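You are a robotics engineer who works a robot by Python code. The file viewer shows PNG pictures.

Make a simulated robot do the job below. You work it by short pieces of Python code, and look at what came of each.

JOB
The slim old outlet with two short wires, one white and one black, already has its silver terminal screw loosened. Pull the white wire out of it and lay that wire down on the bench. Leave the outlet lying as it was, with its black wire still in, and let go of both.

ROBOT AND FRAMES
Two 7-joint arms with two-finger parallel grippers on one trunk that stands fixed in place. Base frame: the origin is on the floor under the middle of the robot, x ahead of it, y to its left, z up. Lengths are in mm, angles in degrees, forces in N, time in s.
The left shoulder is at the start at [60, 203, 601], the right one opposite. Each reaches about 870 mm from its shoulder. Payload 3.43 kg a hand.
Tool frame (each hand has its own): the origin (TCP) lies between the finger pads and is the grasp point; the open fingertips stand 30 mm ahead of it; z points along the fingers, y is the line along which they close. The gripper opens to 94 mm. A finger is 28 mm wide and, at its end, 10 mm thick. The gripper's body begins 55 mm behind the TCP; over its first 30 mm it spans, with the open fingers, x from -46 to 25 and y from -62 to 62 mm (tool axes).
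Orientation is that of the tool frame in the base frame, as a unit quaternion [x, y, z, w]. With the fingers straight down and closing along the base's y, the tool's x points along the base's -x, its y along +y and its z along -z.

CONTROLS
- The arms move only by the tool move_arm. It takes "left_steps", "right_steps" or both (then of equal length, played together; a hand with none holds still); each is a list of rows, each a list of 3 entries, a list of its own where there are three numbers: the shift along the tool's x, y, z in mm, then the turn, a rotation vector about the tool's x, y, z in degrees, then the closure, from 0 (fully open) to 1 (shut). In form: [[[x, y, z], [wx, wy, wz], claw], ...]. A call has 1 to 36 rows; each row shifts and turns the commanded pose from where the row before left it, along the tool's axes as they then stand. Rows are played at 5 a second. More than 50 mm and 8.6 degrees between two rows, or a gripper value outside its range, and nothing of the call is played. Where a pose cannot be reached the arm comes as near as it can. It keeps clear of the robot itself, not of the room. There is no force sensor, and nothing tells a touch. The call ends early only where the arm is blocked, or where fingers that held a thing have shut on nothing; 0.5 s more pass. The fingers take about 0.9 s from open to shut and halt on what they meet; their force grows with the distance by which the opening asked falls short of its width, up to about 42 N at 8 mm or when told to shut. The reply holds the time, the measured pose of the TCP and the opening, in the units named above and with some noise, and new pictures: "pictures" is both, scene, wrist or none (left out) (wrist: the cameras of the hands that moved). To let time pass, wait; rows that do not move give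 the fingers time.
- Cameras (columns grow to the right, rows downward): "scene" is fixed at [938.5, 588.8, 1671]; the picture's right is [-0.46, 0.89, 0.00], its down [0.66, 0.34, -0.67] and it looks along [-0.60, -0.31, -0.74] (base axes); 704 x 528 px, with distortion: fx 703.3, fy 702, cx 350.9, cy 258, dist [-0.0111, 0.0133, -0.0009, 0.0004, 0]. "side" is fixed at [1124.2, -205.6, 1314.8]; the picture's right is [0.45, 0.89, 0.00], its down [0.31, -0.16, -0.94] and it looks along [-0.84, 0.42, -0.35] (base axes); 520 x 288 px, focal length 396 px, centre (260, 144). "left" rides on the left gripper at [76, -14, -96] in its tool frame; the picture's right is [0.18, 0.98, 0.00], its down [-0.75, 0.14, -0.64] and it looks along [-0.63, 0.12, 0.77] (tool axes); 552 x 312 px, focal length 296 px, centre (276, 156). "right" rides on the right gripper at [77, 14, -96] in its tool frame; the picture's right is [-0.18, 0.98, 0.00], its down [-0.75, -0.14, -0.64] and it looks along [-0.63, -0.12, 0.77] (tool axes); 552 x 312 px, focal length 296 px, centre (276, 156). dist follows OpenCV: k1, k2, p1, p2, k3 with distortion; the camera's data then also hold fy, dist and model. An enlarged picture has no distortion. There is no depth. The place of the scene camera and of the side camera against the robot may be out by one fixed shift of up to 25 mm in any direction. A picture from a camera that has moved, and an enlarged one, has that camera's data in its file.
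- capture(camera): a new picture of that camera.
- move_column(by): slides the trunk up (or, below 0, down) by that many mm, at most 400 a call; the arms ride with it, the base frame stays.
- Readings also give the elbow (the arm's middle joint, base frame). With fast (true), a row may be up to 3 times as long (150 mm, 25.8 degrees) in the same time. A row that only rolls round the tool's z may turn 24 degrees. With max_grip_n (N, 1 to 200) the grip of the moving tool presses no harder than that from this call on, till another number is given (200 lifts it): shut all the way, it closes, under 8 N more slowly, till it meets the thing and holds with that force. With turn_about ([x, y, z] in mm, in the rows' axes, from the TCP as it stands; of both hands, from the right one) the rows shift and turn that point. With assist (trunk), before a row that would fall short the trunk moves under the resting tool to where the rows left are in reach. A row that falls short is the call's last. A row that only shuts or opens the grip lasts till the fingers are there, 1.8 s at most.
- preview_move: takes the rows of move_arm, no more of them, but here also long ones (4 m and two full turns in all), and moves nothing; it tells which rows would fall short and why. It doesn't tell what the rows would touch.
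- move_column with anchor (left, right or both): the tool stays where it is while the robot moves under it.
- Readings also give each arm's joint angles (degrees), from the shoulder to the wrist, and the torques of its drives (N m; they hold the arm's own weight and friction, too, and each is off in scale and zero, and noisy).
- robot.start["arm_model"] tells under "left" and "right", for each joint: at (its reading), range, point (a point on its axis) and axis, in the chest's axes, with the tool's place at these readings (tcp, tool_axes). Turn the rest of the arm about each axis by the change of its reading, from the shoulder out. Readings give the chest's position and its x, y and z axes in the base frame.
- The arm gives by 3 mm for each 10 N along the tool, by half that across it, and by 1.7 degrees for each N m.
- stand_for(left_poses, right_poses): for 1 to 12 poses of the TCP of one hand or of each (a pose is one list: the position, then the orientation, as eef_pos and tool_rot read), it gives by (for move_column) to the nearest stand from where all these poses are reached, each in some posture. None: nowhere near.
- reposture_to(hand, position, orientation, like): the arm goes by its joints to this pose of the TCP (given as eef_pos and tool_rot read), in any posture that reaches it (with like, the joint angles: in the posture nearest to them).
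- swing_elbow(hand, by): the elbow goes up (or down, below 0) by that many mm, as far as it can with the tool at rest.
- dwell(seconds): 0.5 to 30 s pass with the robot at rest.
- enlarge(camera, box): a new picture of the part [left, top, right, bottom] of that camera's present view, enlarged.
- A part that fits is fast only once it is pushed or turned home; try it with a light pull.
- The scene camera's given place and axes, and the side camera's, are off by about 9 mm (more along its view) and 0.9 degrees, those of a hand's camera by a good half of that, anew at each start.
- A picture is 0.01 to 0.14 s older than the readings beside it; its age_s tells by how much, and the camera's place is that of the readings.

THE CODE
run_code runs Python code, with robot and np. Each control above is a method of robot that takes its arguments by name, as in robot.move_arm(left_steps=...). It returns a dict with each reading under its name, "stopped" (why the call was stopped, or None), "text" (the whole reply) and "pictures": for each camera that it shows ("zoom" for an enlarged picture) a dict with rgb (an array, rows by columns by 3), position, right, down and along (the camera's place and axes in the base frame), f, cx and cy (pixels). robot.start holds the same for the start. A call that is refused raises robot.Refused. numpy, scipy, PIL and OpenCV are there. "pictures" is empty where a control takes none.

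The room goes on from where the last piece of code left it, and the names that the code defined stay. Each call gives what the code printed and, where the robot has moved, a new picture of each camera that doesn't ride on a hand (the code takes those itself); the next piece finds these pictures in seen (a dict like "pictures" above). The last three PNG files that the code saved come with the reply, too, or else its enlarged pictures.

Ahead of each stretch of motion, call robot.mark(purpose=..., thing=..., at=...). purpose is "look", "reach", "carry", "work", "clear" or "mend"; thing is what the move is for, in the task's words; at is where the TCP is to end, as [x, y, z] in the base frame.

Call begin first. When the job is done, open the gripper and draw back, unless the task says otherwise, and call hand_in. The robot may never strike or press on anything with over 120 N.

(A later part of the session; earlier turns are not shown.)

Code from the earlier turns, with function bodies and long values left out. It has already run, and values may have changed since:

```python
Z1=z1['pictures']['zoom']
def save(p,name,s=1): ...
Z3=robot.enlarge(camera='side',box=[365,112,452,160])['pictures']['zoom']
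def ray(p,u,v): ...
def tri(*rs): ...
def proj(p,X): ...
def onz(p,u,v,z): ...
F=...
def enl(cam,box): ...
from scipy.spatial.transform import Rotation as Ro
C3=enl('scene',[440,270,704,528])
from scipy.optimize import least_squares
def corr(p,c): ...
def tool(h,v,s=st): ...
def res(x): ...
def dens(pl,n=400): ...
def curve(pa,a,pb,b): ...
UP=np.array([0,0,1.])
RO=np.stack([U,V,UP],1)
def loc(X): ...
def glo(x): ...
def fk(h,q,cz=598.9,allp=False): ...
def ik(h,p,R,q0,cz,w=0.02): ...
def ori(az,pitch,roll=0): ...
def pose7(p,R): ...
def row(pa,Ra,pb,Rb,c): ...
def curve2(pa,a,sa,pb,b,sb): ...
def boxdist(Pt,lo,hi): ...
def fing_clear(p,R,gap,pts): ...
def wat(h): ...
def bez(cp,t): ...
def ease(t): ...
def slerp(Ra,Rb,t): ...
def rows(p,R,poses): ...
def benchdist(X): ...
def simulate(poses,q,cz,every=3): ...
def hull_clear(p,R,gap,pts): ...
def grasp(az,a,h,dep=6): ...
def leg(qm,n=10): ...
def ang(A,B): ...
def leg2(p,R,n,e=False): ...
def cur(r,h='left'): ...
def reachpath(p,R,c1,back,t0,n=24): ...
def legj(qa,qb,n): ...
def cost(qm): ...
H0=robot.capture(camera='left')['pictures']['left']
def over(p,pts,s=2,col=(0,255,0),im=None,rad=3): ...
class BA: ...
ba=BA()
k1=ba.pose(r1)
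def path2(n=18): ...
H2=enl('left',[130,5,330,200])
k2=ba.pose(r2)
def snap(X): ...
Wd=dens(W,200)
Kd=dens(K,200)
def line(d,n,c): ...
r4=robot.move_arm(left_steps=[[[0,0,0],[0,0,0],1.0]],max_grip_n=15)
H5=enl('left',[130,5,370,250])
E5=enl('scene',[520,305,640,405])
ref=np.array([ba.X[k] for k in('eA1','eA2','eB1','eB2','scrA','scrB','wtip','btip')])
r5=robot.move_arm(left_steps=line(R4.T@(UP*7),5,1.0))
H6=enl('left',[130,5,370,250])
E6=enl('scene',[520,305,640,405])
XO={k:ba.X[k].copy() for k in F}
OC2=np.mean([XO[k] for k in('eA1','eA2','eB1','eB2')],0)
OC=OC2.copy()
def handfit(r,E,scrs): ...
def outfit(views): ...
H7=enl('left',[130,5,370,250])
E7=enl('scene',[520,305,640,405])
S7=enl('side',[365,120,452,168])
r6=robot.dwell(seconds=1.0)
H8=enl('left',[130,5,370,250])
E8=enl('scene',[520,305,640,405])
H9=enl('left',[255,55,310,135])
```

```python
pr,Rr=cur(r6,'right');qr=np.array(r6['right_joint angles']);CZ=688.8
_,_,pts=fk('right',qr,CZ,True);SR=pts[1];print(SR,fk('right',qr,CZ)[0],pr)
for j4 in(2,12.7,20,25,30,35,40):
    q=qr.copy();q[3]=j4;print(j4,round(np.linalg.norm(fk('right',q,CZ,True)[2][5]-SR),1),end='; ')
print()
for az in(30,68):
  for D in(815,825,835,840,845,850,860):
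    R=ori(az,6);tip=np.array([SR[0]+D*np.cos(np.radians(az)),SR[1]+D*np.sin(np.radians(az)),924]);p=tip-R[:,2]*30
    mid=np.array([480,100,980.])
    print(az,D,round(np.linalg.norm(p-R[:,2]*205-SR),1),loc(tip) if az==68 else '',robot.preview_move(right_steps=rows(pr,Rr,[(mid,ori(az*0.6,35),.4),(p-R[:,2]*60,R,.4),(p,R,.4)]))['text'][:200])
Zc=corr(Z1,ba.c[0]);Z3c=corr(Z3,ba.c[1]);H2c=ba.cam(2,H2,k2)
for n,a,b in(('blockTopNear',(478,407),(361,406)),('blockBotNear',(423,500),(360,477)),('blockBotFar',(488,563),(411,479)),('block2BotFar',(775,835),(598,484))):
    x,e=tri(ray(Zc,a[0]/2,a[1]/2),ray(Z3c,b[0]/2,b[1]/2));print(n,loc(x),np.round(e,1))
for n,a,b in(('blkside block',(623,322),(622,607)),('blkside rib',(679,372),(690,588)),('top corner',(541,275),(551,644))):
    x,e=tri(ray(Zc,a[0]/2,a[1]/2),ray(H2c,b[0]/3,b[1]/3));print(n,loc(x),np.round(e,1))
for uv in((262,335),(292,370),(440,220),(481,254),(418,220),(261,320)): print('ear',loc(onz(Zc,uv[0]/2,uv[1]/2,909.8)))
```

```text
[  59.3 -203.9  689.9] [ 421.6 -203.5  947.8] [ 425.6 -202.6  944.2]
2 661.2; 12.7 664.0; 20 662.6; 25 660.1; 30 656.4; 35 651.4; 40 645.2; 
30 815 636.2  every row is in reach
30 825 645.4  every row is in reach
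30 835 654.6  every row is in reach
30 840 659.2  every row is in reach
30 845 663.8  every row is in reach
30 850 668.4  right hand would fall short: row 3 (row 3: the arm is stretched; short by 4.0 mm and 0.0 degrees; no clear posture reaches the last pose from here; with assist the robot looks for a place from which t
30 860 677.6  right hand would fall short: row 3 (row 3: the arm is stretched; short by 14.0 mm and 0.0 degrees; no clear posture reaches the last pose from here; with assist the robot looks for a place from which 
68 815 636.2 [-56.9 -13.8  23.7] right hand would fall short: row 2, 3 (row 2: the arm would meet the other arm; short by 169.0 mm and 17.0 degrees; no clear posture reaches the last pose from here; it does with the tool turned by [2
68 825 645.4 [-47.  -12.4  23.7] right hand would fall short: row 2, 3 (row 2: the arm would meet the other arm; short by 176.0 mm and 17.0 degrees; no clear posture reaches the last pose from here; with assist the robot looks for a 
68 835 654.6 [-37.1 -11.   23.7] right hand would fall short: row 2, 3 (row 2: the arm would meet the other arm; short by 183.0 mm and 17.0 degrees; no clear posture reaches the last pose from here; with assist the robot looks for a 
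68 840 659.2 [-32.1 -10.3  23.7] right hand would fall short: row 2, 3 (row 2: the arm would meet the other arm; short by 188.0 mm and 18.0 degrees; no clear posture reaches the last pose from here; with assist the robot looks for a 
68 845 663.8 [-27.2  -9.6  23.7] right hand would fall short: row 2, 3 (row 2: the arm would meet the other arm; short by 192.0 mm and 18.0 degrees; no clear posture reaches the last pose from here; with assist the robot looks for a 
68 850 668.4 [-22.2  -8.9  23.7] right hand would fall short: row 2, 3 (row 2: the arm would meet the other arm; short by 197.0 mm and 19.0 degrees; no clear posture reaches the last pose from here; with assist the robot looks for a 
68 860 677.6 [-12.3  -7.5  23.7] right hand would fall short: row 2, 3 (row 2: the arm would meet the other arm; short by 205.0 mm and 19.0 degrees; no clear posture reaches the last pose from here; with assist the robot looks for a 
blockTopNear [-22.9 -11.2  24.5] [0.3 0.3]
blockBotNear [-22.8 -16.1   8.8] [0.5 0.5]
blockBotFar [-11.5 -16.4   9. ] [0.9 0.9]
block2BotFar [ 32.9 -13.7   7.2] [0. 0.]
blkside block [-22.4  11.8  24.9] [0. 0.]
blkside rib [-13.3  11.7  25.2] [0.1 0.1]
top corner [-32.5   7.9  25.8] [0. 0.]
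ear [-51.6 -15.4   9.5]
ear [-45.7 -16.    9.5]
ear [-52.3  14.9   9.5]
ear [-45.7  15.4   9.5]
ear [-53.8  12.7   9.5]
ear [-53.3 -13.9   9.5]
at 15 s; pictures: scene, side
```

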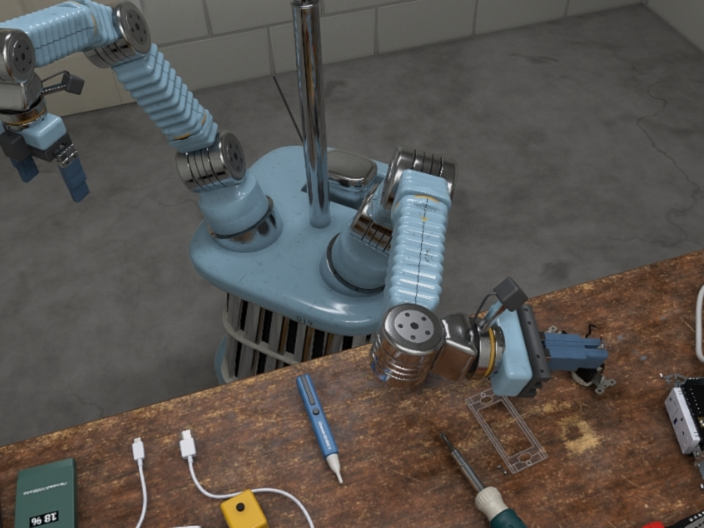

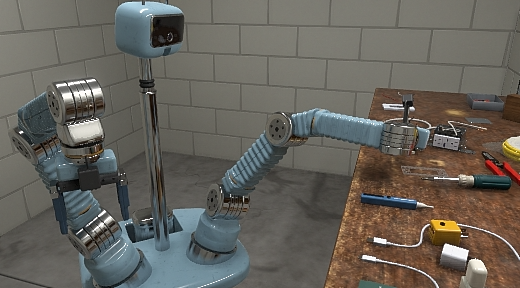

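```python
def Rz(a): return Ro.from_euler('z',a,degrees=True).as_matrix()
def edge(X): X=np.atleast_2d(X);return (X[:,0]+X[:,1]-EDGE)/2**.5
C3c=corr(C3,ba.c[0]);ee=[onz(C3c,0,297/2,900),onz(C3c,1045/2,0,900),onz(ba.cam(2,H2,k2),100/3,305/3,900)];print(ee,[e[0]+e[1] for e in ee]);EDGE=828
H0c=ba.cam(2,H0,k1);print(H0c['position'],edge(H0c['position']))
for uv in((125,388),(18,600),(205,398)):
    print(uv,[(onz(H0c,uv[0]/3,uv[1]/3,z),edge(onz(H0c,uv[0]/3,uv[1]/3,z))) for z in(840,800,760)])
ON=OC+[-6.7,-16.7,0];RN=Rz(66)
def gN(x): return ON+np.array(x,float)@RN.T
WL=loc(Wd);KL=loc(Kd)
RR=ori(66,3);PRg=gN([-14,0,26])-RR[:,2]*30
qR,e=ik('right',PRg,RR,np.array([-60,70,0,30,0,30,0.]),CZ);ptsR=fk('right',qR,CZ,True)[2];print(qR,e,ptsR[3],ptsR[5],np.linalg.norm(ptsR[5]-SR))
for n,v in dict(bodyL=[25,56,-55],bodyR=[25,-56,-55],cam=[80,28,-85]).items(): X=PRg+RR@v;print(n,X,edge(X))
Wd0,Kd0=Wd.copy(),Kd.copy();Wd,Kd=gN(WL),gN(KL)
def grasp2(az,a,h,dep):
    g=wat(h);best=None
    for roll in np.arange(-15,15,0.25):
        R=ori(az,a,roll);p=g-R[:,2]*(30-dep);T=(Wd-p)@R;m=(abs(T[:,0])<13.5)&(T[:,2]<30)
        w=np.ptp(T[m,1]);p=p+R[:,1]*(T[m,1].max()+T[m,1].min())/2
        if best is None or w<best[0]: best=(w,roll,p,R)
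    return best
for az in(-22,-26,-30):
  for a in(23,):
    for h in(62,64,66,68,71,74):
        w,roll,p,R=grasp2(az,a,h,9)
        q,e=ik('left',p+UP*25,R,np.array([70,15,10,45,50,92,-77.]),CZ);ptsL=fk('left',q,CZ,True)[2]
        dA=np.linalg.norm(dens(ptsL[1:],50)[:,None]-dens(np.vstack([ptsR[1:],PRg]),80)[None],axis=2).min()
        print(az,a,h,np.round([w,roll,min(fing_clear(p-R[:,2]*s,R,3+w,Kd) for s in range(30))-1.6,min(fing_clear(p+UP*s,R,3+w,Kd) for s in range(17))-1.6],1),q,round(e,1),'arms',round(dA),'cam',round((p+R@[102,-14,-107])[2]))
```

```text
[array([466.3, 364. , 900. ]), array([193.9, 633.7, 900. ]), array([222.1, 605.3, 900. ])] [np.float64(830.3259292079686), np.float64(827.6286386578009), np.float64(827.3684514033831)]
[ 313.1  446.9 1080.2] [-48.1]
(125, 388) [(array([474.2, 333.3, 840. ]), array([-14.4])), (array([501. , 314.4, 800. ]), array([-8.9])), (array([527.9, 295.5, 760. ]), array([-3.3]))]
(18, 600) [(array([540. , 268.6, 840. ]), array([-13.8])), (array([577.7, 238.9, 800. ]), array([-8.])), (array([615.5, 209.2, 760. ]), array([-2.3]))]
(205, 398) [(array([483.5, 348.8, 840. ]), array([3.])), (array([511.9, 332.5, 800. ]), array([11.5])), (array([540.2, 316.1, 760. ]), array([20.1]))]
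[-74.5  72.4 -14.6  30.6  -2.1   9.6   8.5] 0.011997544124028127 [157.8  75.5 866.8] [273.3 364.  938.6] 655.8850832980575
bodyL [282.6 522.4 905.8] [-16.3]
bodyR [384.9 476.9 905.8] [23.9]
cam [294.8 481.  852.4] [-36.9]
-22 23 62 [ 1.8 -5.   3.3  3.2] [ 72.7  12.4  10.3  45.3  56.   95.2 -71.7] 0.0 arms 173 cam 920
-22 23 64 [ 2.2 -6.   3.9  3.1] [ 72.6  12.7  10.3  44.5  55.9  95.4 -70.2] 0.0 arms 172 cam 922
-22 23 66 [ 2.2 -6.   4.6  3.1] [ 72.5  12.9  10.4  43.6  55.8  95.6 -69.7] 0.0 arms 172 cam 924
-22 23 68 [ 2.4 -4.2  4.5  2.4] [ 72.4  13.3  10.6  42.6  55.6  95.9 -70.8] 0.0 arms 173 cam 925
-22 23 71 [3.7 4.  3.  0.5] [ 72.5  13.9  11.3  41.   55.3  96.3 -78.1] 0.0 arms 173 cam 927
-22 23 74 [ 4.3  6.5  2.1 -1.6] [ 72.5  14.2  11.5  39.9  55.1  96.6 -79.9] 0.0 arms 173 cam 929
-26 23 62 [ 1.8 -5.   3.9  3.5] [ 72.1  17.1  11.7  37.3  55.3 100.  -69.9] 0.0 arms 174 cam 920
-26 23 64 [ 2.1 -6.2  4.4  3.3] [ 71.9  17.5  11.8  36.2  55.3 100.3 -68. ] 0.0 arms 174 cam 922
-26 23 66 [ 2.1 -6.2  4.9  3.3] [ 71.8  17.9  11.9  35.   55.2 100.7 -67.4] 0.0 arms 174 cam 924
-26 23 68 [ 2.3 -4.2  4.7  2.6] [ 71.6  18.4  12.1  33.6  54.9 101.  -68.6] 0.0 arms 174 cam 925
-26 23 71 [3.7 3.8 3.1 0.6] [ 71.5  19.4  12.8  31.4  54.5 101.6 -75.3] 0.0 arms 174 cam 927
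-26 23 74 [ 4.3  6.2  2.2 -1.5] [ 71.3  20.   13.   29.6  54.3 102.1 -76.7] 0.0 arms 174 cam 929
-30 23 62 [ 1.7 -5.   4.4  3.7] [ 70.3  23.8  13.3  24.8  54.5 106.1 -65.9] 0.0 arms 173 cam 920
-30 23 64 [ 2.1 -6.2  4.9  3.5] [ 69.9  24.8  13.3  22.6  54.4 106.7 -63.5] 0.0 arms 172 cam 922
-30 23 66 [ 2.1 -6.2  5.1  3.5] [ 69.3  26.1  13.4  19.6  54.2 107.5 -62. ] 0.1 arms 171 cam 924
-30 23 68 [ 2.5 -2.8  4.7  2.9] [ 68.2  28.7  13.7  13.9  53.9 109.1 -62.7] 0.4 arms 169 cam 925
-30 23 71 [3.7 3.8 3.1 0.8] [ 68.1  28.9  14.1  12.9  53.6 109.2 -68.5] 2.0 arms 168 cam 927
-30 23 74 [ 4.2  6.   2.2 -1.3] [ 68.2  28.7  14.3  12.8  53.6 109.1 -70.5] 3.2 arms 169 cam 929
at 15 s; pictures: none, as the robot has not moved
```

```python
p5,R5=cur(r6)
Onow=glo([-0.5,-1.2,0]);dyaw=66-61.3
def carry(t,dz):
    Rt_=Rz(dyaw*t);return (Onow+(ON-Onow)*t+Rt_@(p5-Onow)+UP*dz,Rt_@R5,1.0)
n=8
pa=[carry(ease(min(1,i/7)),dz) for i,dz in zip(range(1,n+1),[0.8,1.8,2.2,2.2,1.6,0.4,-1.2,-2.6])]
robot.mark(purpose='carry',thing='outlet',at=[float(v) for v in pa[-1][0]])
r7=robot.move_arm(left_steps=rows(p5,R5,pa),max_grip_n=200);print(r7['text']);print(pa[-1][0])
H10=enl('left',[130,5,370,250]);E10=enl('scene',[505,295,625,395])
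save(H10,'h10.png',3)
save(over(corr(E10,ba.c[0]),gN(loc(ref))),'e10.png')
```

```text
t: 16.5
left_eef_pos: [409.9, 593.1, 968.8]
left_tool_rot: [0.378, 0.68, 0.262, -0.57]
left_finger_gap: 2.4
left_joint angles: [2.7, 23.7, -16.3, 58.6, -90.5, 107.8, -92.7]
left_joint torques: [-6.39, -15.47, 0.74, -6.44, -0.81, 0.1, -0.08]
left_elbow: [230.3, 323.9, 966.6]
right_eef_pos: [425.6, -202.7, 944.2]
right_tool_rot: [-0.001, 1.0, -0.001, -0.001]
right_finger_gap: 94.0
right_joint angles: [-22.5, 9.7, 1.5, 68.2, -19.7, 109.4, 18.5]
right_joint torques: [-3.68, -6.87, 2.43, -6.01, 0.01, 0.03, 0.03]
right_elbow: [144.4, -282.7, 1014.9]
left joints allow a turn about the tool's z of: [80.0, -260.0]
trunk travel left (down, up): [-244.0, 6.0]
chest position: [0.9, 0.9, 688.9]
chest axes: [[1.0, 0.0, -0.0023], [0.0, 1.0, -0.0006], [0.0023, 0.0006, 1.0]]
[408.8 592.4 967.6]
at 17 s; pictures: scene, side, h10.png, e10.png
```

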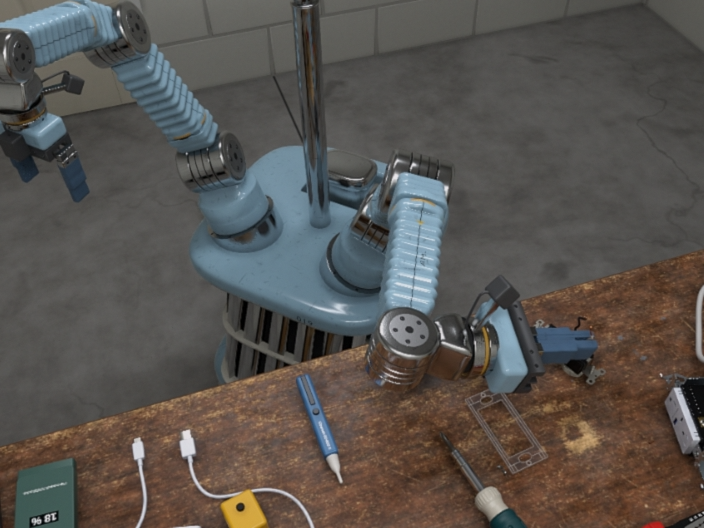

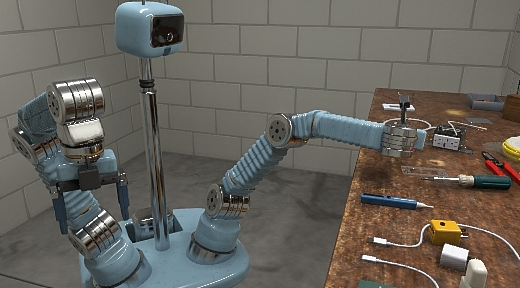

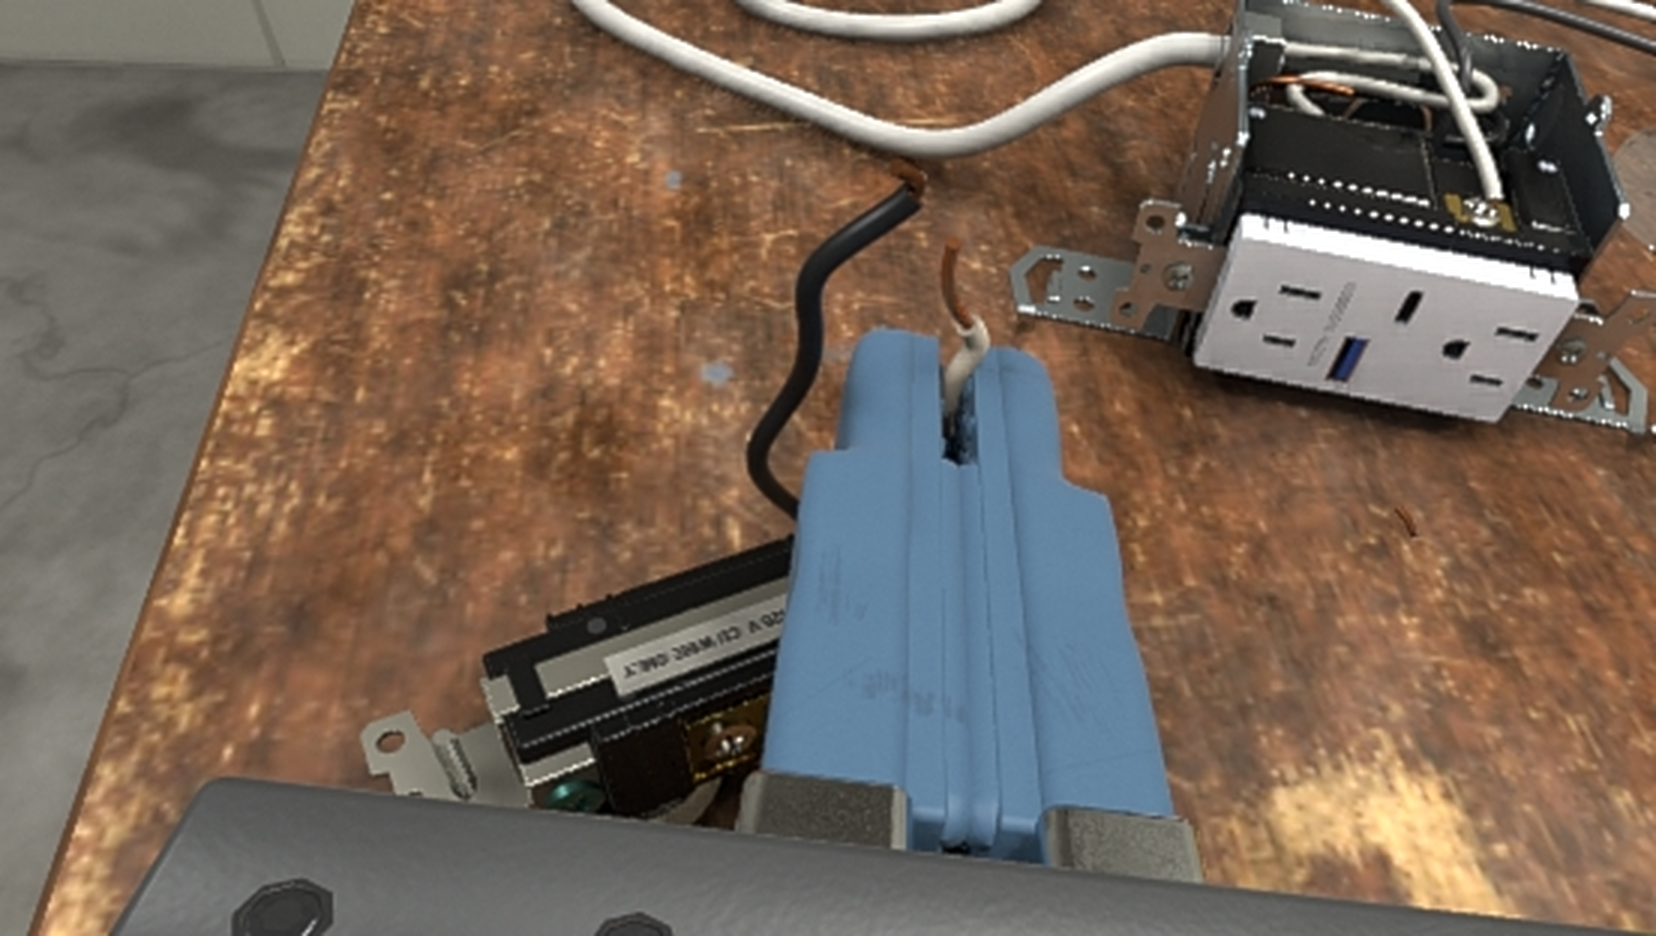

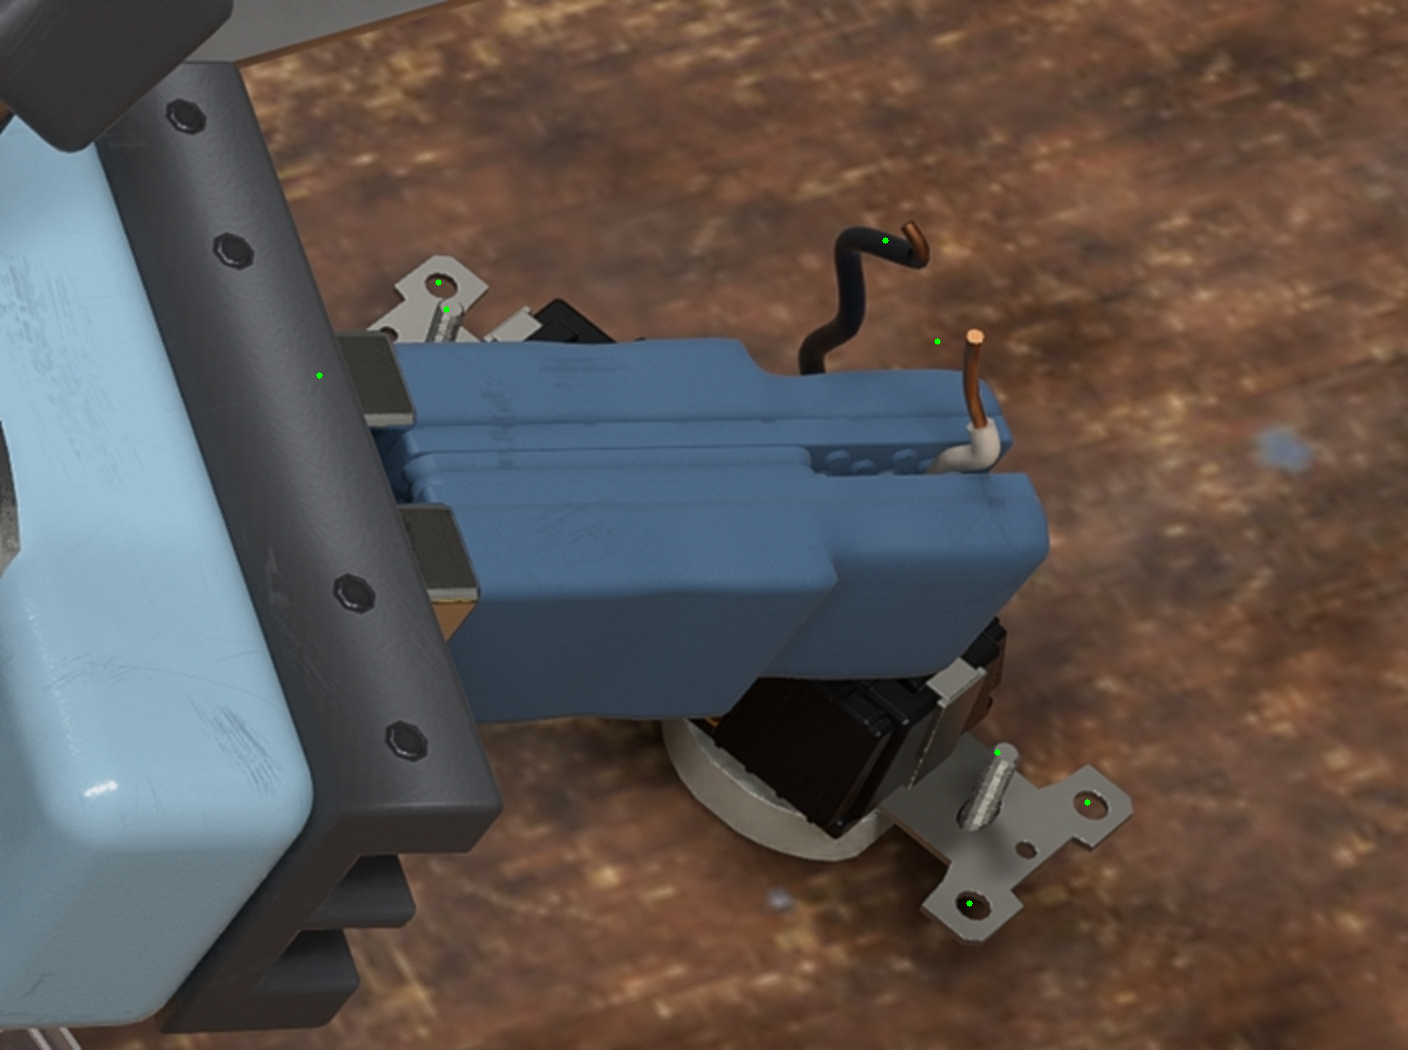

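```python
p7,R7=cur(r7)
robot.mark(purpose='clear',thing='white wire',at=[float(v) for v in p7-UP])
r8=robot.move_arm(left_steps=[[[float(v) for v in R7.T@(-UP*1.0)],[0,0,0],1.0],[[0,0,0],[0,0,0],0.895]]);print(r8['left_eef_pos'],r8['left_finger_gap'],r8['stopped'])
H11=enl('left',[130,5,370,250]);E11=enl('scene',[505,295,625,395])
save(H11,'h11.png',3)
save(over(corr(E11,ba.c[0]),gN(loc(ref))),'e11.png')
```

```text
[409.4, 594.7, 965.9] 9.0 None
at 17 s; pictures: scene, side, h11.png, e11.png
```

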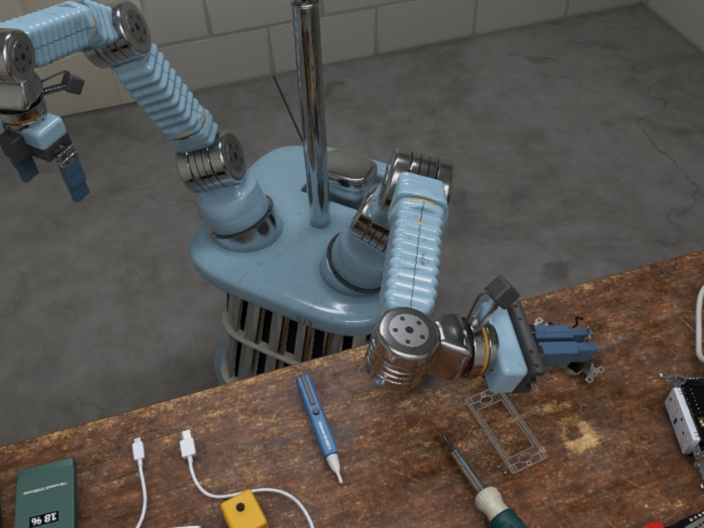

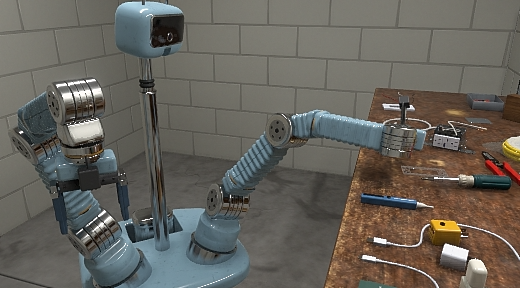

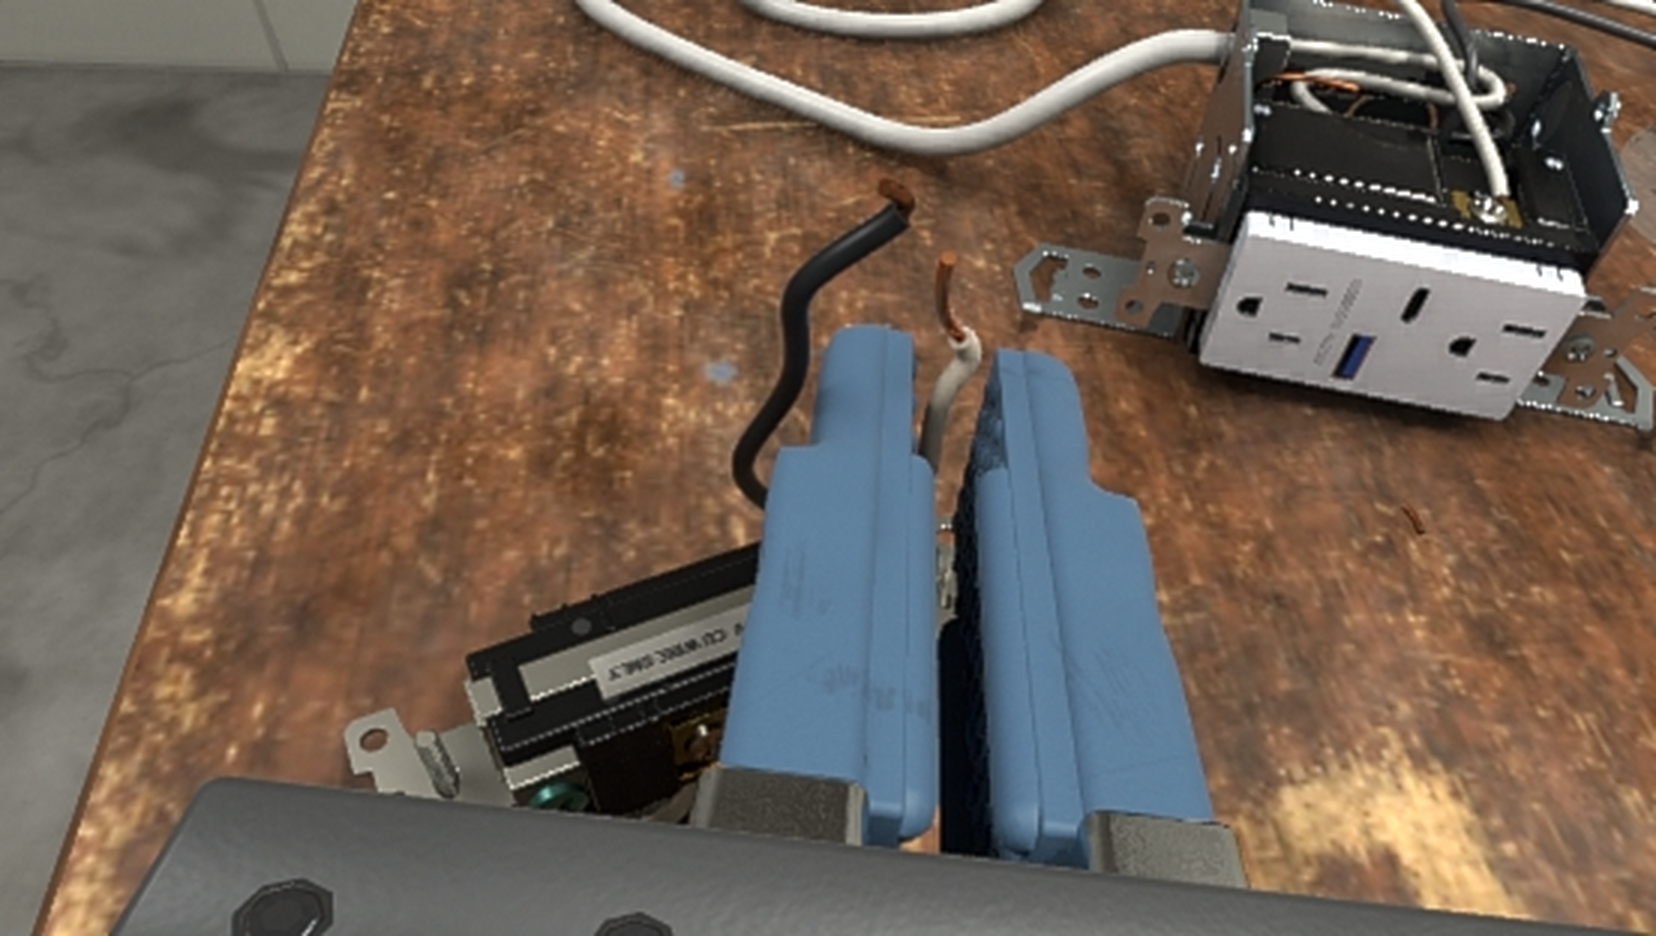

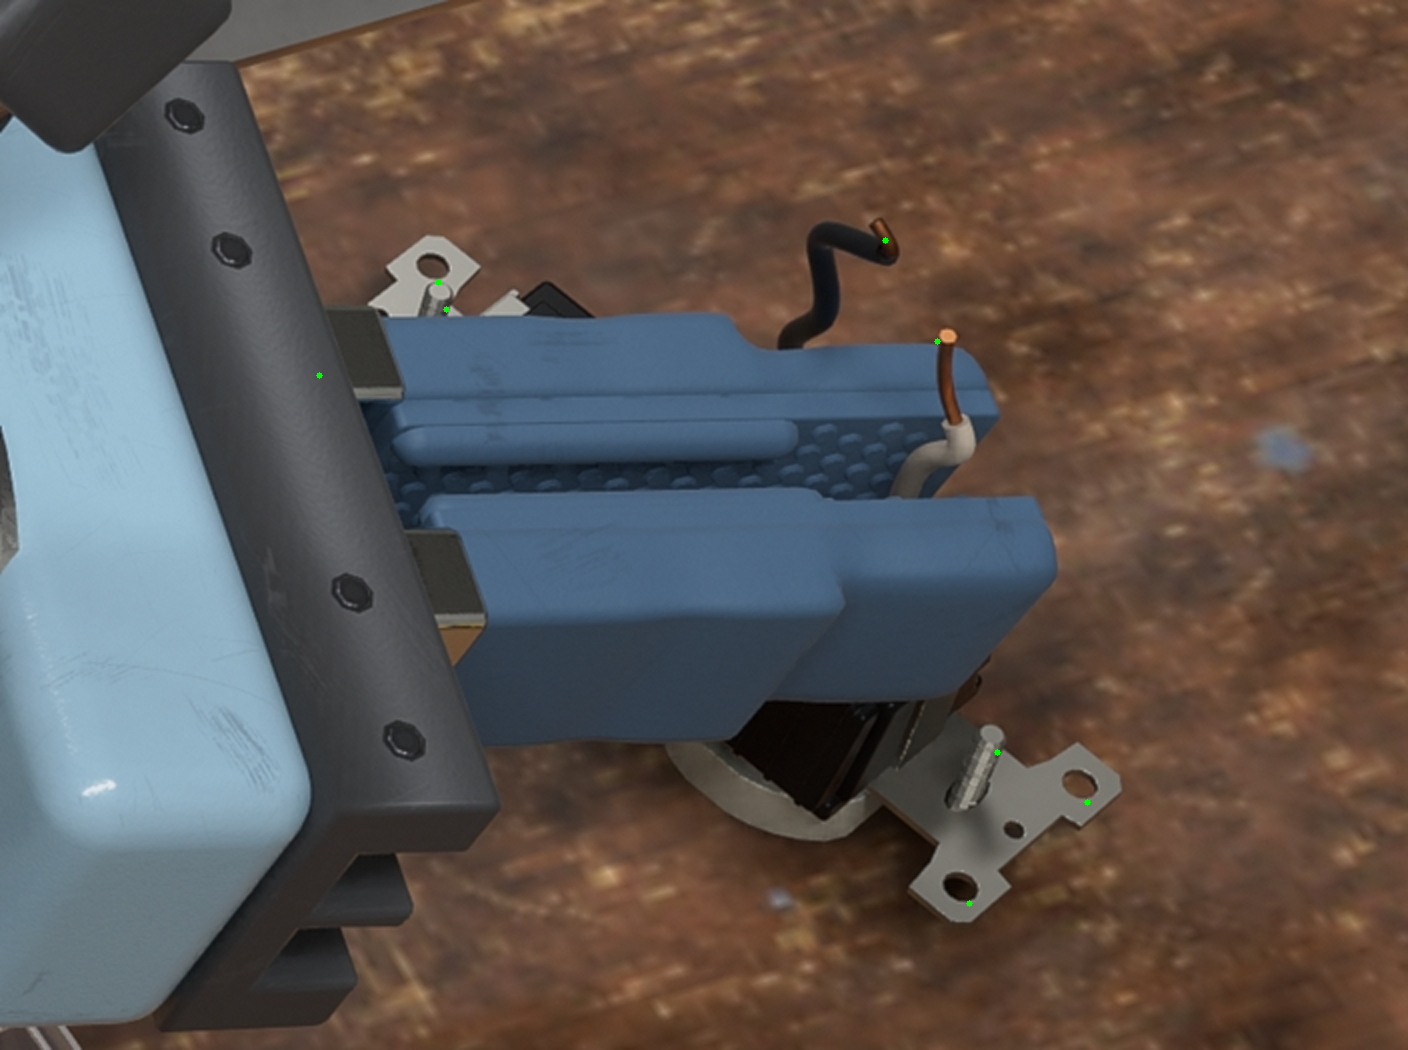

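```python
XL={k:loc(v) for k,v in XO.items()}
def flatfit(views):
    def f(x): return np.concatenate([proj(c,np.r_[x[:2],OC[2]]+Rz(x[2])@XL[k])*s-uv for c,s,o in views for k,uv in o.items()])
    o=least_squares(f,np.r_[ON[:2],66]);print('outlet',np.round(o.x,2).tolist(),'rms px',round(np.sqrt(np.mean(o.fun**2)),1));return np.r_[o.x[:2],OC[2]],o.x[2]
ON,YN=flatfit([(corr(E11,ba.c[0]),2,dict(eA2=(432,265),scrA=(439,291),scrB=(991,735),eB1=(960,886),eB2=(1079,783),btip=(877,221)))]);RN=Rz(YN)
WL2=WL.copy();WL2[:,0]+=(WL[:,2]-22)/72*2.4
Wd,Kd=gN(WL2),gN(KL)
w,roll,PG,RG=grasp2(-22,23,66,9);PP=PG-RG[:,2]*42;print(w,roll,PG,PP,fing_clear(PG,RG,3+w,Kd)-1.6)
p8,R8=cur(r8);q8=np.array(r8['left_joint angles']);tip0=p8+R8[:,2]*30;tipP=PP+RG[:,2]*30
RR=ori(YN,3);PRg=gN([-14,0,26])-RR[:,2]*30;PRp=PRg-RR[:,2]*55+UP*8
qLP,e=ik('left',PP,RG,np.array([62,12,-5,48,60,95,-70.]),CZ);print(qLP,e,fk('left',qLP,CZ,True)[2][3])
def lN(X): return (np.array(X)-ON)@RN
print(lN(tip0),lN(tipP))
for t in np.linspace(0,1,9):
    p,R=fk('left',q8+(qLP-q8)*t,CZ);z=R[:,2];print(round(t,2),lN(p+z*30),round(np.degrees(np.arctan2(z[1],z[0]))),round(-np.degrees(np.arcsin(z[2]))),round(ang(R,slerp(R8,RG,t))))
print(ang(R8,RG),slerp(R8,RG,.5)[:,2].round(2).tolist())
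```

```text
outlet [372.38, 589.75, 65.95] rms px 1.0
2.1903810312059093 -8.25 [378.  617.7 974.1] [342.1 632.2 990.6] 5.318942107578268
[ 68.3  12.7  -6.2  44.6  64.8 102.3 -72.1] 0.0025436217025768 [ 96.2 411.8 961.3]
[34.1 -6.3 59.3] [27.4 17.3 78.6]
0.0 [29.2 -4.4 63.6] 126 12 0
0.12 [32.5 33.4 -7.5] 134 31 7
0.25 [ 22.8  50.9 -63.3] 145 49 12
0.38 [ 10.2  49.9 -98. ] 161 67 15
0.5 [   2.3   36.4 -108.3] -146 80 16
0.62 [  2.7  19.  -93.2] -61 73 15
0.75 [ 10.5   6.1 -54.4] -39 57 12
0.88 [21.   4.3  4.7] -29 40 7
1.0 [27.4 17.3 78.5] -22 23 0
149.9854059171116 [-0.0, 0.15, -0.99]
at 17 s; pictures: none, as the robot has not moved
```

```python
from scipy.interpolate import CubicSpline
def trap(t,a=0.2):
    t=np.clip(t,0,1);v=1/(1-a)
    return v*t*t/(2*a) if t<a else (1-v*(1-t)**2/(2*a) if t>1-a else v*(t-a/2))
def rbez(Ra,Rm,Rb,t): return slerp(slerp(Ra,Rm,t),slerp(Rm,Rb,t),t)
N=34
keys=np.array([tip0,tip0-R8[:,2]*12,tip0-R8[:,2]*24,gN([0,-42,72]),gN([-28,-12,76]),gN([-17,26,80]),gN([10,37,85]),tipP])
s=np.r_[0,np.cumsum(np.linalg.norm(np.diff(keys,axis=0),axis=1))];sp=CubicSpline(s/s[-1],keys,bc_type='natural')
Rm=ori(54,8,90)
LP=[]
for i in range(1,N+1):
    R=rbez(R8,Rm,RG,trap((i-3)/27,0.13));tp=sp(trap(i/31,0.08));LP.append((tp-R[:,2]*30,R,0.895))
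RP=[]
for i in range(1,N+1):
    t=ease(np.clip((i-6)/(N-6),0,1))
    RP.append((bez([pr,pr+[10,230,10],PRp-RR[:,2]*170+[60,0,0],PRp],t),slerp(Rr,RR,ease(np.clip((i-6)/(N-9),0,1))),0.45*min(1,t*1.5)))
def handpts(p,R,c,h):
    sy=-14 if h=='left' else 14;hw=max(50,47*(1-c)+16)
    return np.array([[x,y,z] for x in(-25,25) for y in(-hw,hw) for z in(-55,-105)]+[[-46,y,z] for y in(-18,18) for z in(-55,-95)]+[[x,y*(47*(1-c)+10),30] for x in(-14,14) for y in(-1,1)]+[[102,sy,-107],[72,sy,-82]])@R.T+p
def sim2(LP,RP,ql,qq,every=2):
    for i,((p,R,c),(p_,R_,c_)) in enumerate(zip(LP,RP)):
        ql,e=ik('left',p,R,ql,CZ);qq,e_=ik('right',p_,R_,qq,CZ)
        a=np.vstack([fk('left',ql,CZ,True)[2][1:],p]);b=np.vstack([fk('right',qq,CZ,True)[2][1:],p_+R_[:,2]*30])
        d=np.linalg.norm(dens(a,60)[:,None]-np.vstack([dens(b,60)])[None],axis=2).min()
        if i%every==0 or i==len(LP)-1: print(i,'L',ql.round(),round(e),'wires',round(fing_clear(p,R,10,Kd)),round(fing_clear(p,R,10,Wd)),'bench',round(benchdist(handpts(p,R,c,'left'))),round(benchdist(dens(a[:-1],60))),'| R',qq.round(),round(e_),'bench',round(benchdist(handpts(p_,R_,c_,'right'))),'apart',round(d))
    return ql,qq
sim2(LP,RP,q8,qr)
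lw,rw=rows(p8,R8,LP),rows(pr,Rr,RP)
print([round(max(np.linalg.norm(x[j]) for x in w_),1) for w_ in(lw,rw) for j in(0,1)])
print(robot.preview_move(left_steps=lw+[row(PP,RG,PG,RG,.895),row(PG,RG,PG+UP*25,RG,1)],right_steps=rw+[row(PRp,RR,PRg,RR,.45),row(PRg,RR,PRg,RR,.6)])['text'])
```

```text
0 L [  3.  25. -16.  58. -90. 107. -93.] 0 wires 6 2 bench 32 95 | R [-22.  10.   1.  68. -20. 109.  18.] 0 bench 377 apart 406
2 L [  2.  26. -16.  57. -90. 109. -93.] 0 wires 6 2 bench 34 97 | R [-22.  10.   1.  68. -20. 109.  18.] 0 bench 377 apart 406
4 L [  1.  25. -15.  57. -89. 108. -90.] 0 wires 7 14 bench 42 107 | R [-22.  10.   1.  68. -20. 109.  18.] 0 bench 377 apart 406
6 L [ -1.  19. -12.  62. -86. 105. -80.] 0 wires 15 24 bench 53 129 | R [-22.  10.   2.  68. -20. 109.  19.] 0 bench 375 apart 406
8 L [ -3.  11.  -9.  68. -81.  99. -69.] 0 wires 23 32 bench 55 150 | R [-24.   9.   3.  70. -19. 105.  20.] 0 bench 361 apart 406
10 L [ -4.   2.  -7.  75. -77.  92. -60.] 0 wires 23 33 bench 57 165 | R [-26.   8.   5.  74. -17.  99.  21.] 0 bench 336 apart 406
12 L [ -5.  -6.  -7.  81. -71.  85. -53.] 0 wires 20 36 bench 60 176 | R [-29.   7.   8.  78. -16.  89.  24.] 0 bench 302 apart 406
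14 L [ -6. -14.  -9.  85. -65.  77. -49.] 0 wires 25 42 bench 62 186 | R [-33.   6.  11.  84. -17.  77.  26.] 0 bench 264 apart 406
16 L [ -8. -20. -13.  87. -57.  71. -48.] 0 wires 29 46 bench 65 193 | R [-37.   8.  15.  89. -19.  63.  30.] 0 bench 224 apart 406
18 L [-12. -24. -20.  85. -47.  66. -50.] 0 wires 30 46 bench 64 196 | R [-43.  11.  17.  92. -26.  48.  36.] 0 bench 183 apart 402
20 L [-19. -27. -29.  80. -36.  66. -53.] 0 wires 33 45 bench 65 194 | R [-50.  17.  16.  93. -38.  35.  44.] 0 bench 141 apart 348
22 L [-29. -28. -40.  73. -26.  69. -56.] 0 wires 39 46 bench 67 188 | R [-60.  24.   9.  91. -53.  23.  56.] 0 bench 98 apart 289
24 L [-43. -30. -53.  63. -17.  76. -55.] 0 wires 42 46 bench 70 178 | R [-72.  32.  -5.  86. -68.  11.  72.] 0 bench 58 apart 238
26 L [-58. -33. -63.  52. -12.  84. -50.] 0 wires 38 41 bench 58 162 | R [-90.  44. -32.  80. -61.  -5.  76.] 0 bench 28 apart 194
28 L [-68. -36. -68.  45. -10.  88. -46.] 0 wires 29 30 bench 44 135 | R [-92.  53. -39.  72. -53. -11.  73.] 0 bench 24 apart 157
30 L [-70. -36. -70.  45. -10.  88. -46.] 0 wires 24 25 bench 41 128 | R [-90.  57. -37.  65. -54. -10.  74.] 0 bench 24 apart 132
32 L [-70. -36. -70.  45. -10.  88. -46.] 0 wires 24 25 bench 41 128 | R [-87.  58. -32.  61. -58.  -7.  76.] 0 bench 23 apart 120
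33 L [-70. -36. -70.  45. -10.  88. -46.] 0 wires 24 25 bench 41 128 | R [-86.  58. -31.  60. -59.  -6.  76.] 0 bench 23 apart 118
[np.float64(10.3), np.float64(8.0), np.float64(42.0), np.float64(6.3)]
every row is in reach
at 17 s; pictures: scene, side
```

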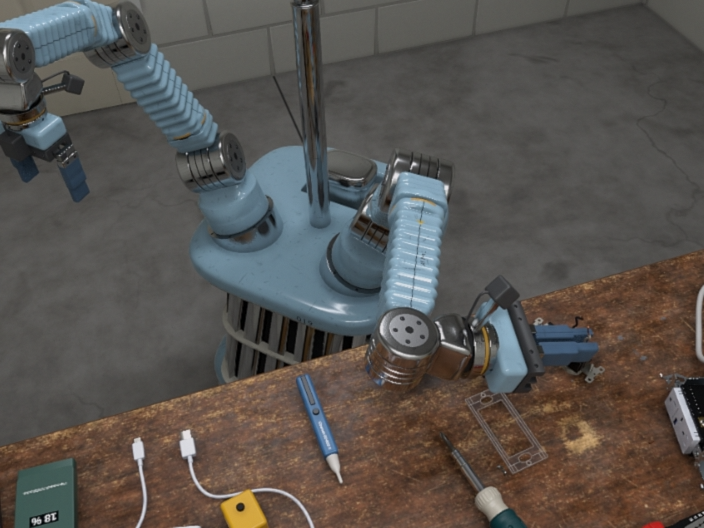

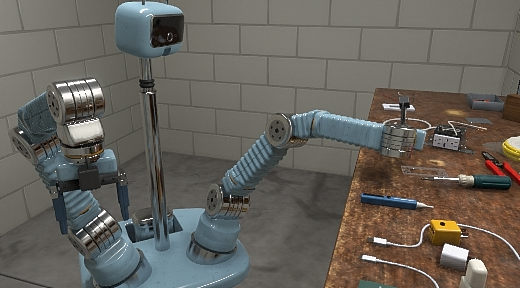

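```python
RRp=ori(YN,17);PRp=gN([-14-52,0,26+14])-RRp[:,2]*30
Rm=ori(54,42,90)
keys=np.array([tip0,tip0-R8[:,2]*12,tip0-R8[:,2]*25,gN([0,-45,70]),gN([-30,-13,74]),gN([-18,27,78]),gN([10,37,84]),tipP])
s=np.r_[0,np.cumsum(np.linalg.norm(np.diff(keys,axis=0),axis=1))];sp=CubicSpline(s/s[-1],keys,bc_type='natural')
N=30;LP=[];RP=[]
for i in range(1,N+1):
    R=rbez(R8,Rm,RG,trap((i-3)/26,0.13));tp=sp(trap(i/30,0.08));LP.append((tp-R[:,2]*30,R,0.895))
    t=trap((i-5)/(N-5),0.25)
    RP.append((bez([pr,pr+[40,230,15],PRp-RR[:,2]*150+[130,0,15],PRp],t),slerp(Rr,RRp,t),0.45*min(1,t*1.5)))
ql,qq=sim2(LP,RP,q8,qr);print(fk('left',ql,CZ,True)[2][3],fk('right',qq,CZ,True)[2][3])
lw,rw=rows(p8,R8,LP),rows(pr,Rr,RP)
print([round(max(np.linalg.norm(x[j]) for x in w_),1) for w_ in(lw,rw) for j in(0,1)])
print(robot.preview_move(left_steps=lw+[row(PP,RG,PG,RG,.895),row(PG,RG,PG+UP*25,RG,1)],right_steps=rw+[row(PRp,RRp,PRg,RR,.45),row(PRg,RR,PRg,RR,.6)])['text'])
print([((p+R[:,2]*30-tip0)@R8) for p,R,c in LP[:6]])
```

```text
0 L [  3.  25. -16.  58. -90. 107. -93.] 0 wires 6 2 bench 32 95 | R [-22.  10.   1.  68. -20. 109.  18.] 0 bench 377 apart 406
2 L [  2.  26. -16.  56. -90. 109. -93.] 0 wires 6 3 bench 34 97 | R [-22.  10.   1.  68. -20. 109.  18.] 0 bench 377 apart 406
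4 L [  1.  26. -15.  54. -88. 109. -92.] 0 wires 9 15 bench 43 110 | R [-22.  10.   1.  68. -20. 109.  18.] 0 bench 377 apart 406
6 L [  1.  24. -12.  50. -82. 109. -87.] 0 wires 19 27 bench 54 139 | R [-23.  11.   2.  68. -19. 108.  19.] 0 bench 368 apart 406
8 L [  0.  19.  -8.  51. -75. 107. -80.] 0 wires 27 34 bench 56 167 | R [-25.  11.   4.  69. -18. 104.  21.] 0 bench 340 apart 406
10 L [  1.  12.  -6.  54. -66. 104. -73.] 0 wires 25 34 bench 58 190 | R [-30.  13.   7.  70. -18.  97.  24.] 0 bench 293 apart 406
12 L [  2.   5.  -5.  58. -56.  98. -68.] 0 wires 20 36 bench 61 206 | R [-35.  16.  11.  70. -18.  88.  27.] 0 bench 238 apart 406
14 L [  4.  -2.  -8.  61. -45.  92. -65.] 0 wires 25 43 bench 65 215 | R [-41.  21.  13.  69. -21.  79.  30.] 0 bench 187 apart 400
16 L [  6.  -7. -13.  63. -31.  87. -66.] 0 wires 28 46 bench 67 219 | R [-46.  26.  15.  67. -24.  70.  32.] 0 bench 141 apart 369
18 L [  6.  -9. -22.  61. -15.  84. -70.] 0 wires 28 44 bench 65 216 | R [-52.  33.  16.  63. -29.  61.  33.] 0 bench 102 apart 322
20 L [  7.  -8. -35.  58.   5.  85. -75.] 0 wires 32 43 bench 66 209 | R [-57.  40.  16.  58. -33.  53.  32.] 0 bench 64 apart 262
22 L [ 14.  -1. -49.  52.  33.  93. -82.] 0 wires 40 44 bench 69 197 | R [-61.  48.  16.  51. -37.  45.  31.] 0 bench 32 apart 208
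24 L [ 32.   8. -52.  47.  62. 104. -82.] 0 wires 41 44 bench 72 178 | R [-64.  55.  16.  45. -40.  38.  28.] 0 bench 28 apart 162
26 L [ 42.  14. -49.  45.  77. 109. -77.] 0 wires 35 37 bench 53 155 | R [-66.  59.  17.  41. -41.  33.  25.] 0 bench 27 apart 131
28 L [ 44.  16. -48.  45.  81. 109. -74.] 0 wires 25 26 bench 42 144 | R [-67.  61.  17.  39. -42.  30.  23.] 0 bench 27 apart 116
29 L [ 44.  16. -48.  45.  81. 109. -74.] 0 wires 24 25 bench 41 143 | R [-67.  62.  17.  39. -42.  30.  23.] 0 bench 27 apart 114
[125.3 406.9 959.6] [175.5  29.4 916.1]
[np.float64(11.0), np.float64(7.3), np.float64(43.0), np.float64(5.1)]
every row is in reach
[array([-0. , -0. , -1.5]), array([-0., -0., -6.]), array([  0. ,   0. , -12.8]), array([  0. ,   0.1, -19.9]), array([ -0. ,  -0.2, -27.2]), array([ -0.3,  -1.4, -34.9])]
at 17 s; pictures: scene, side
```

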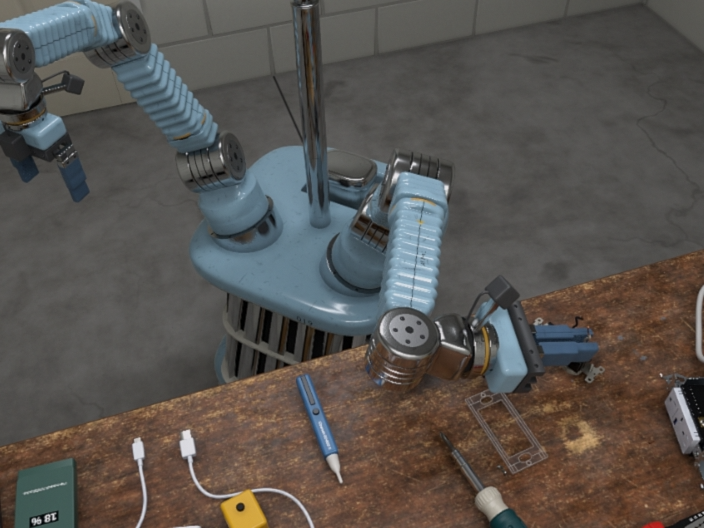

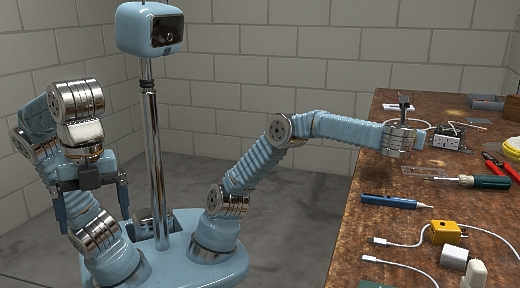

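```python
robot.mark(purpose='reach',thing='outlet',at=[float(v) for v in PRg])
r9=robot.move_arm(left_steps=lw,right_steps=rw);print(r9['text']);print(PP,PRp)
E12=enl('scene',[470,260,630,390]);S12=enl('side',[340,115,430,165]);H12=robot.capture(camera='left')['pictures']['left']
def tipsh(r,h):
    g=r[h+'_finger_gap']/2+ba.g[1]
    return np.array([tool(h,[x*ba.g[0],y*g,ba.g[2]],r) for x in(-1,1) for y in(-1,1)])
pts=np.vstack([tipsh(r9,'left'),tipsh(r9,'right'),gN(loc(ref))])
save(over(corr(E12,ba.c[0]),pts),'e12.png');save(over(corr(S12,ba.c[1]),pts,3),'s12.png');save(over(ba.hand(H12,*cur(r9)),pts,3),'h12.png')
```

```text
t: 24.6
left_eef_pos: [341.6, 628.9, 990.5]
left_tool_rot: [0.103, 0.828, -0.144, 0.531]
left_finger_gap: 9.0
left_joint angles: [37.8, 15.6, -55.8, 45.9, 83.5, 110.7, -75.0]
left_joint torques: [-1.88, -15.65, -1.12, -5.83, 0.82, -0.15, 0.0]
left_elbow: [128.6, 401.8, 962.6]
right_eef_pos: [334.6, 502.5, 952.9]
right_tool_rot: [-0.433, 0.677, 0.323, 0.5]
right_finger_gap: 51.1
right_joint angles: [-67.1, 60.7, 16.5, 39.1, -41.8, 30.3, 23.8]
right_joint torques: [-3.26, -19.49, 1.63, -7.4, -0.21, -0.96, 0.03]
right_elbow: [170.4, 27.9, 922.4]
left joints allow a turn about the tool's z of: [90.0, -240.0]
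right joints allow a turn about the tool's z of: [180.0, -200.0]
trunk travel left (down, up): [-244.0, 6.0]
chest position: [0.8, 2.1, 688.3]
chest axes: [[1.0, 0.0, -0.0014], [0.0, 1.0, -0.003], [0.0014, 0.003, 1.0]]
[342.1 632.2 990.6] [333.8 503.3 949.1]
at 25 s; pictures: scene, side, e12.png, s12.png, h12.png
```

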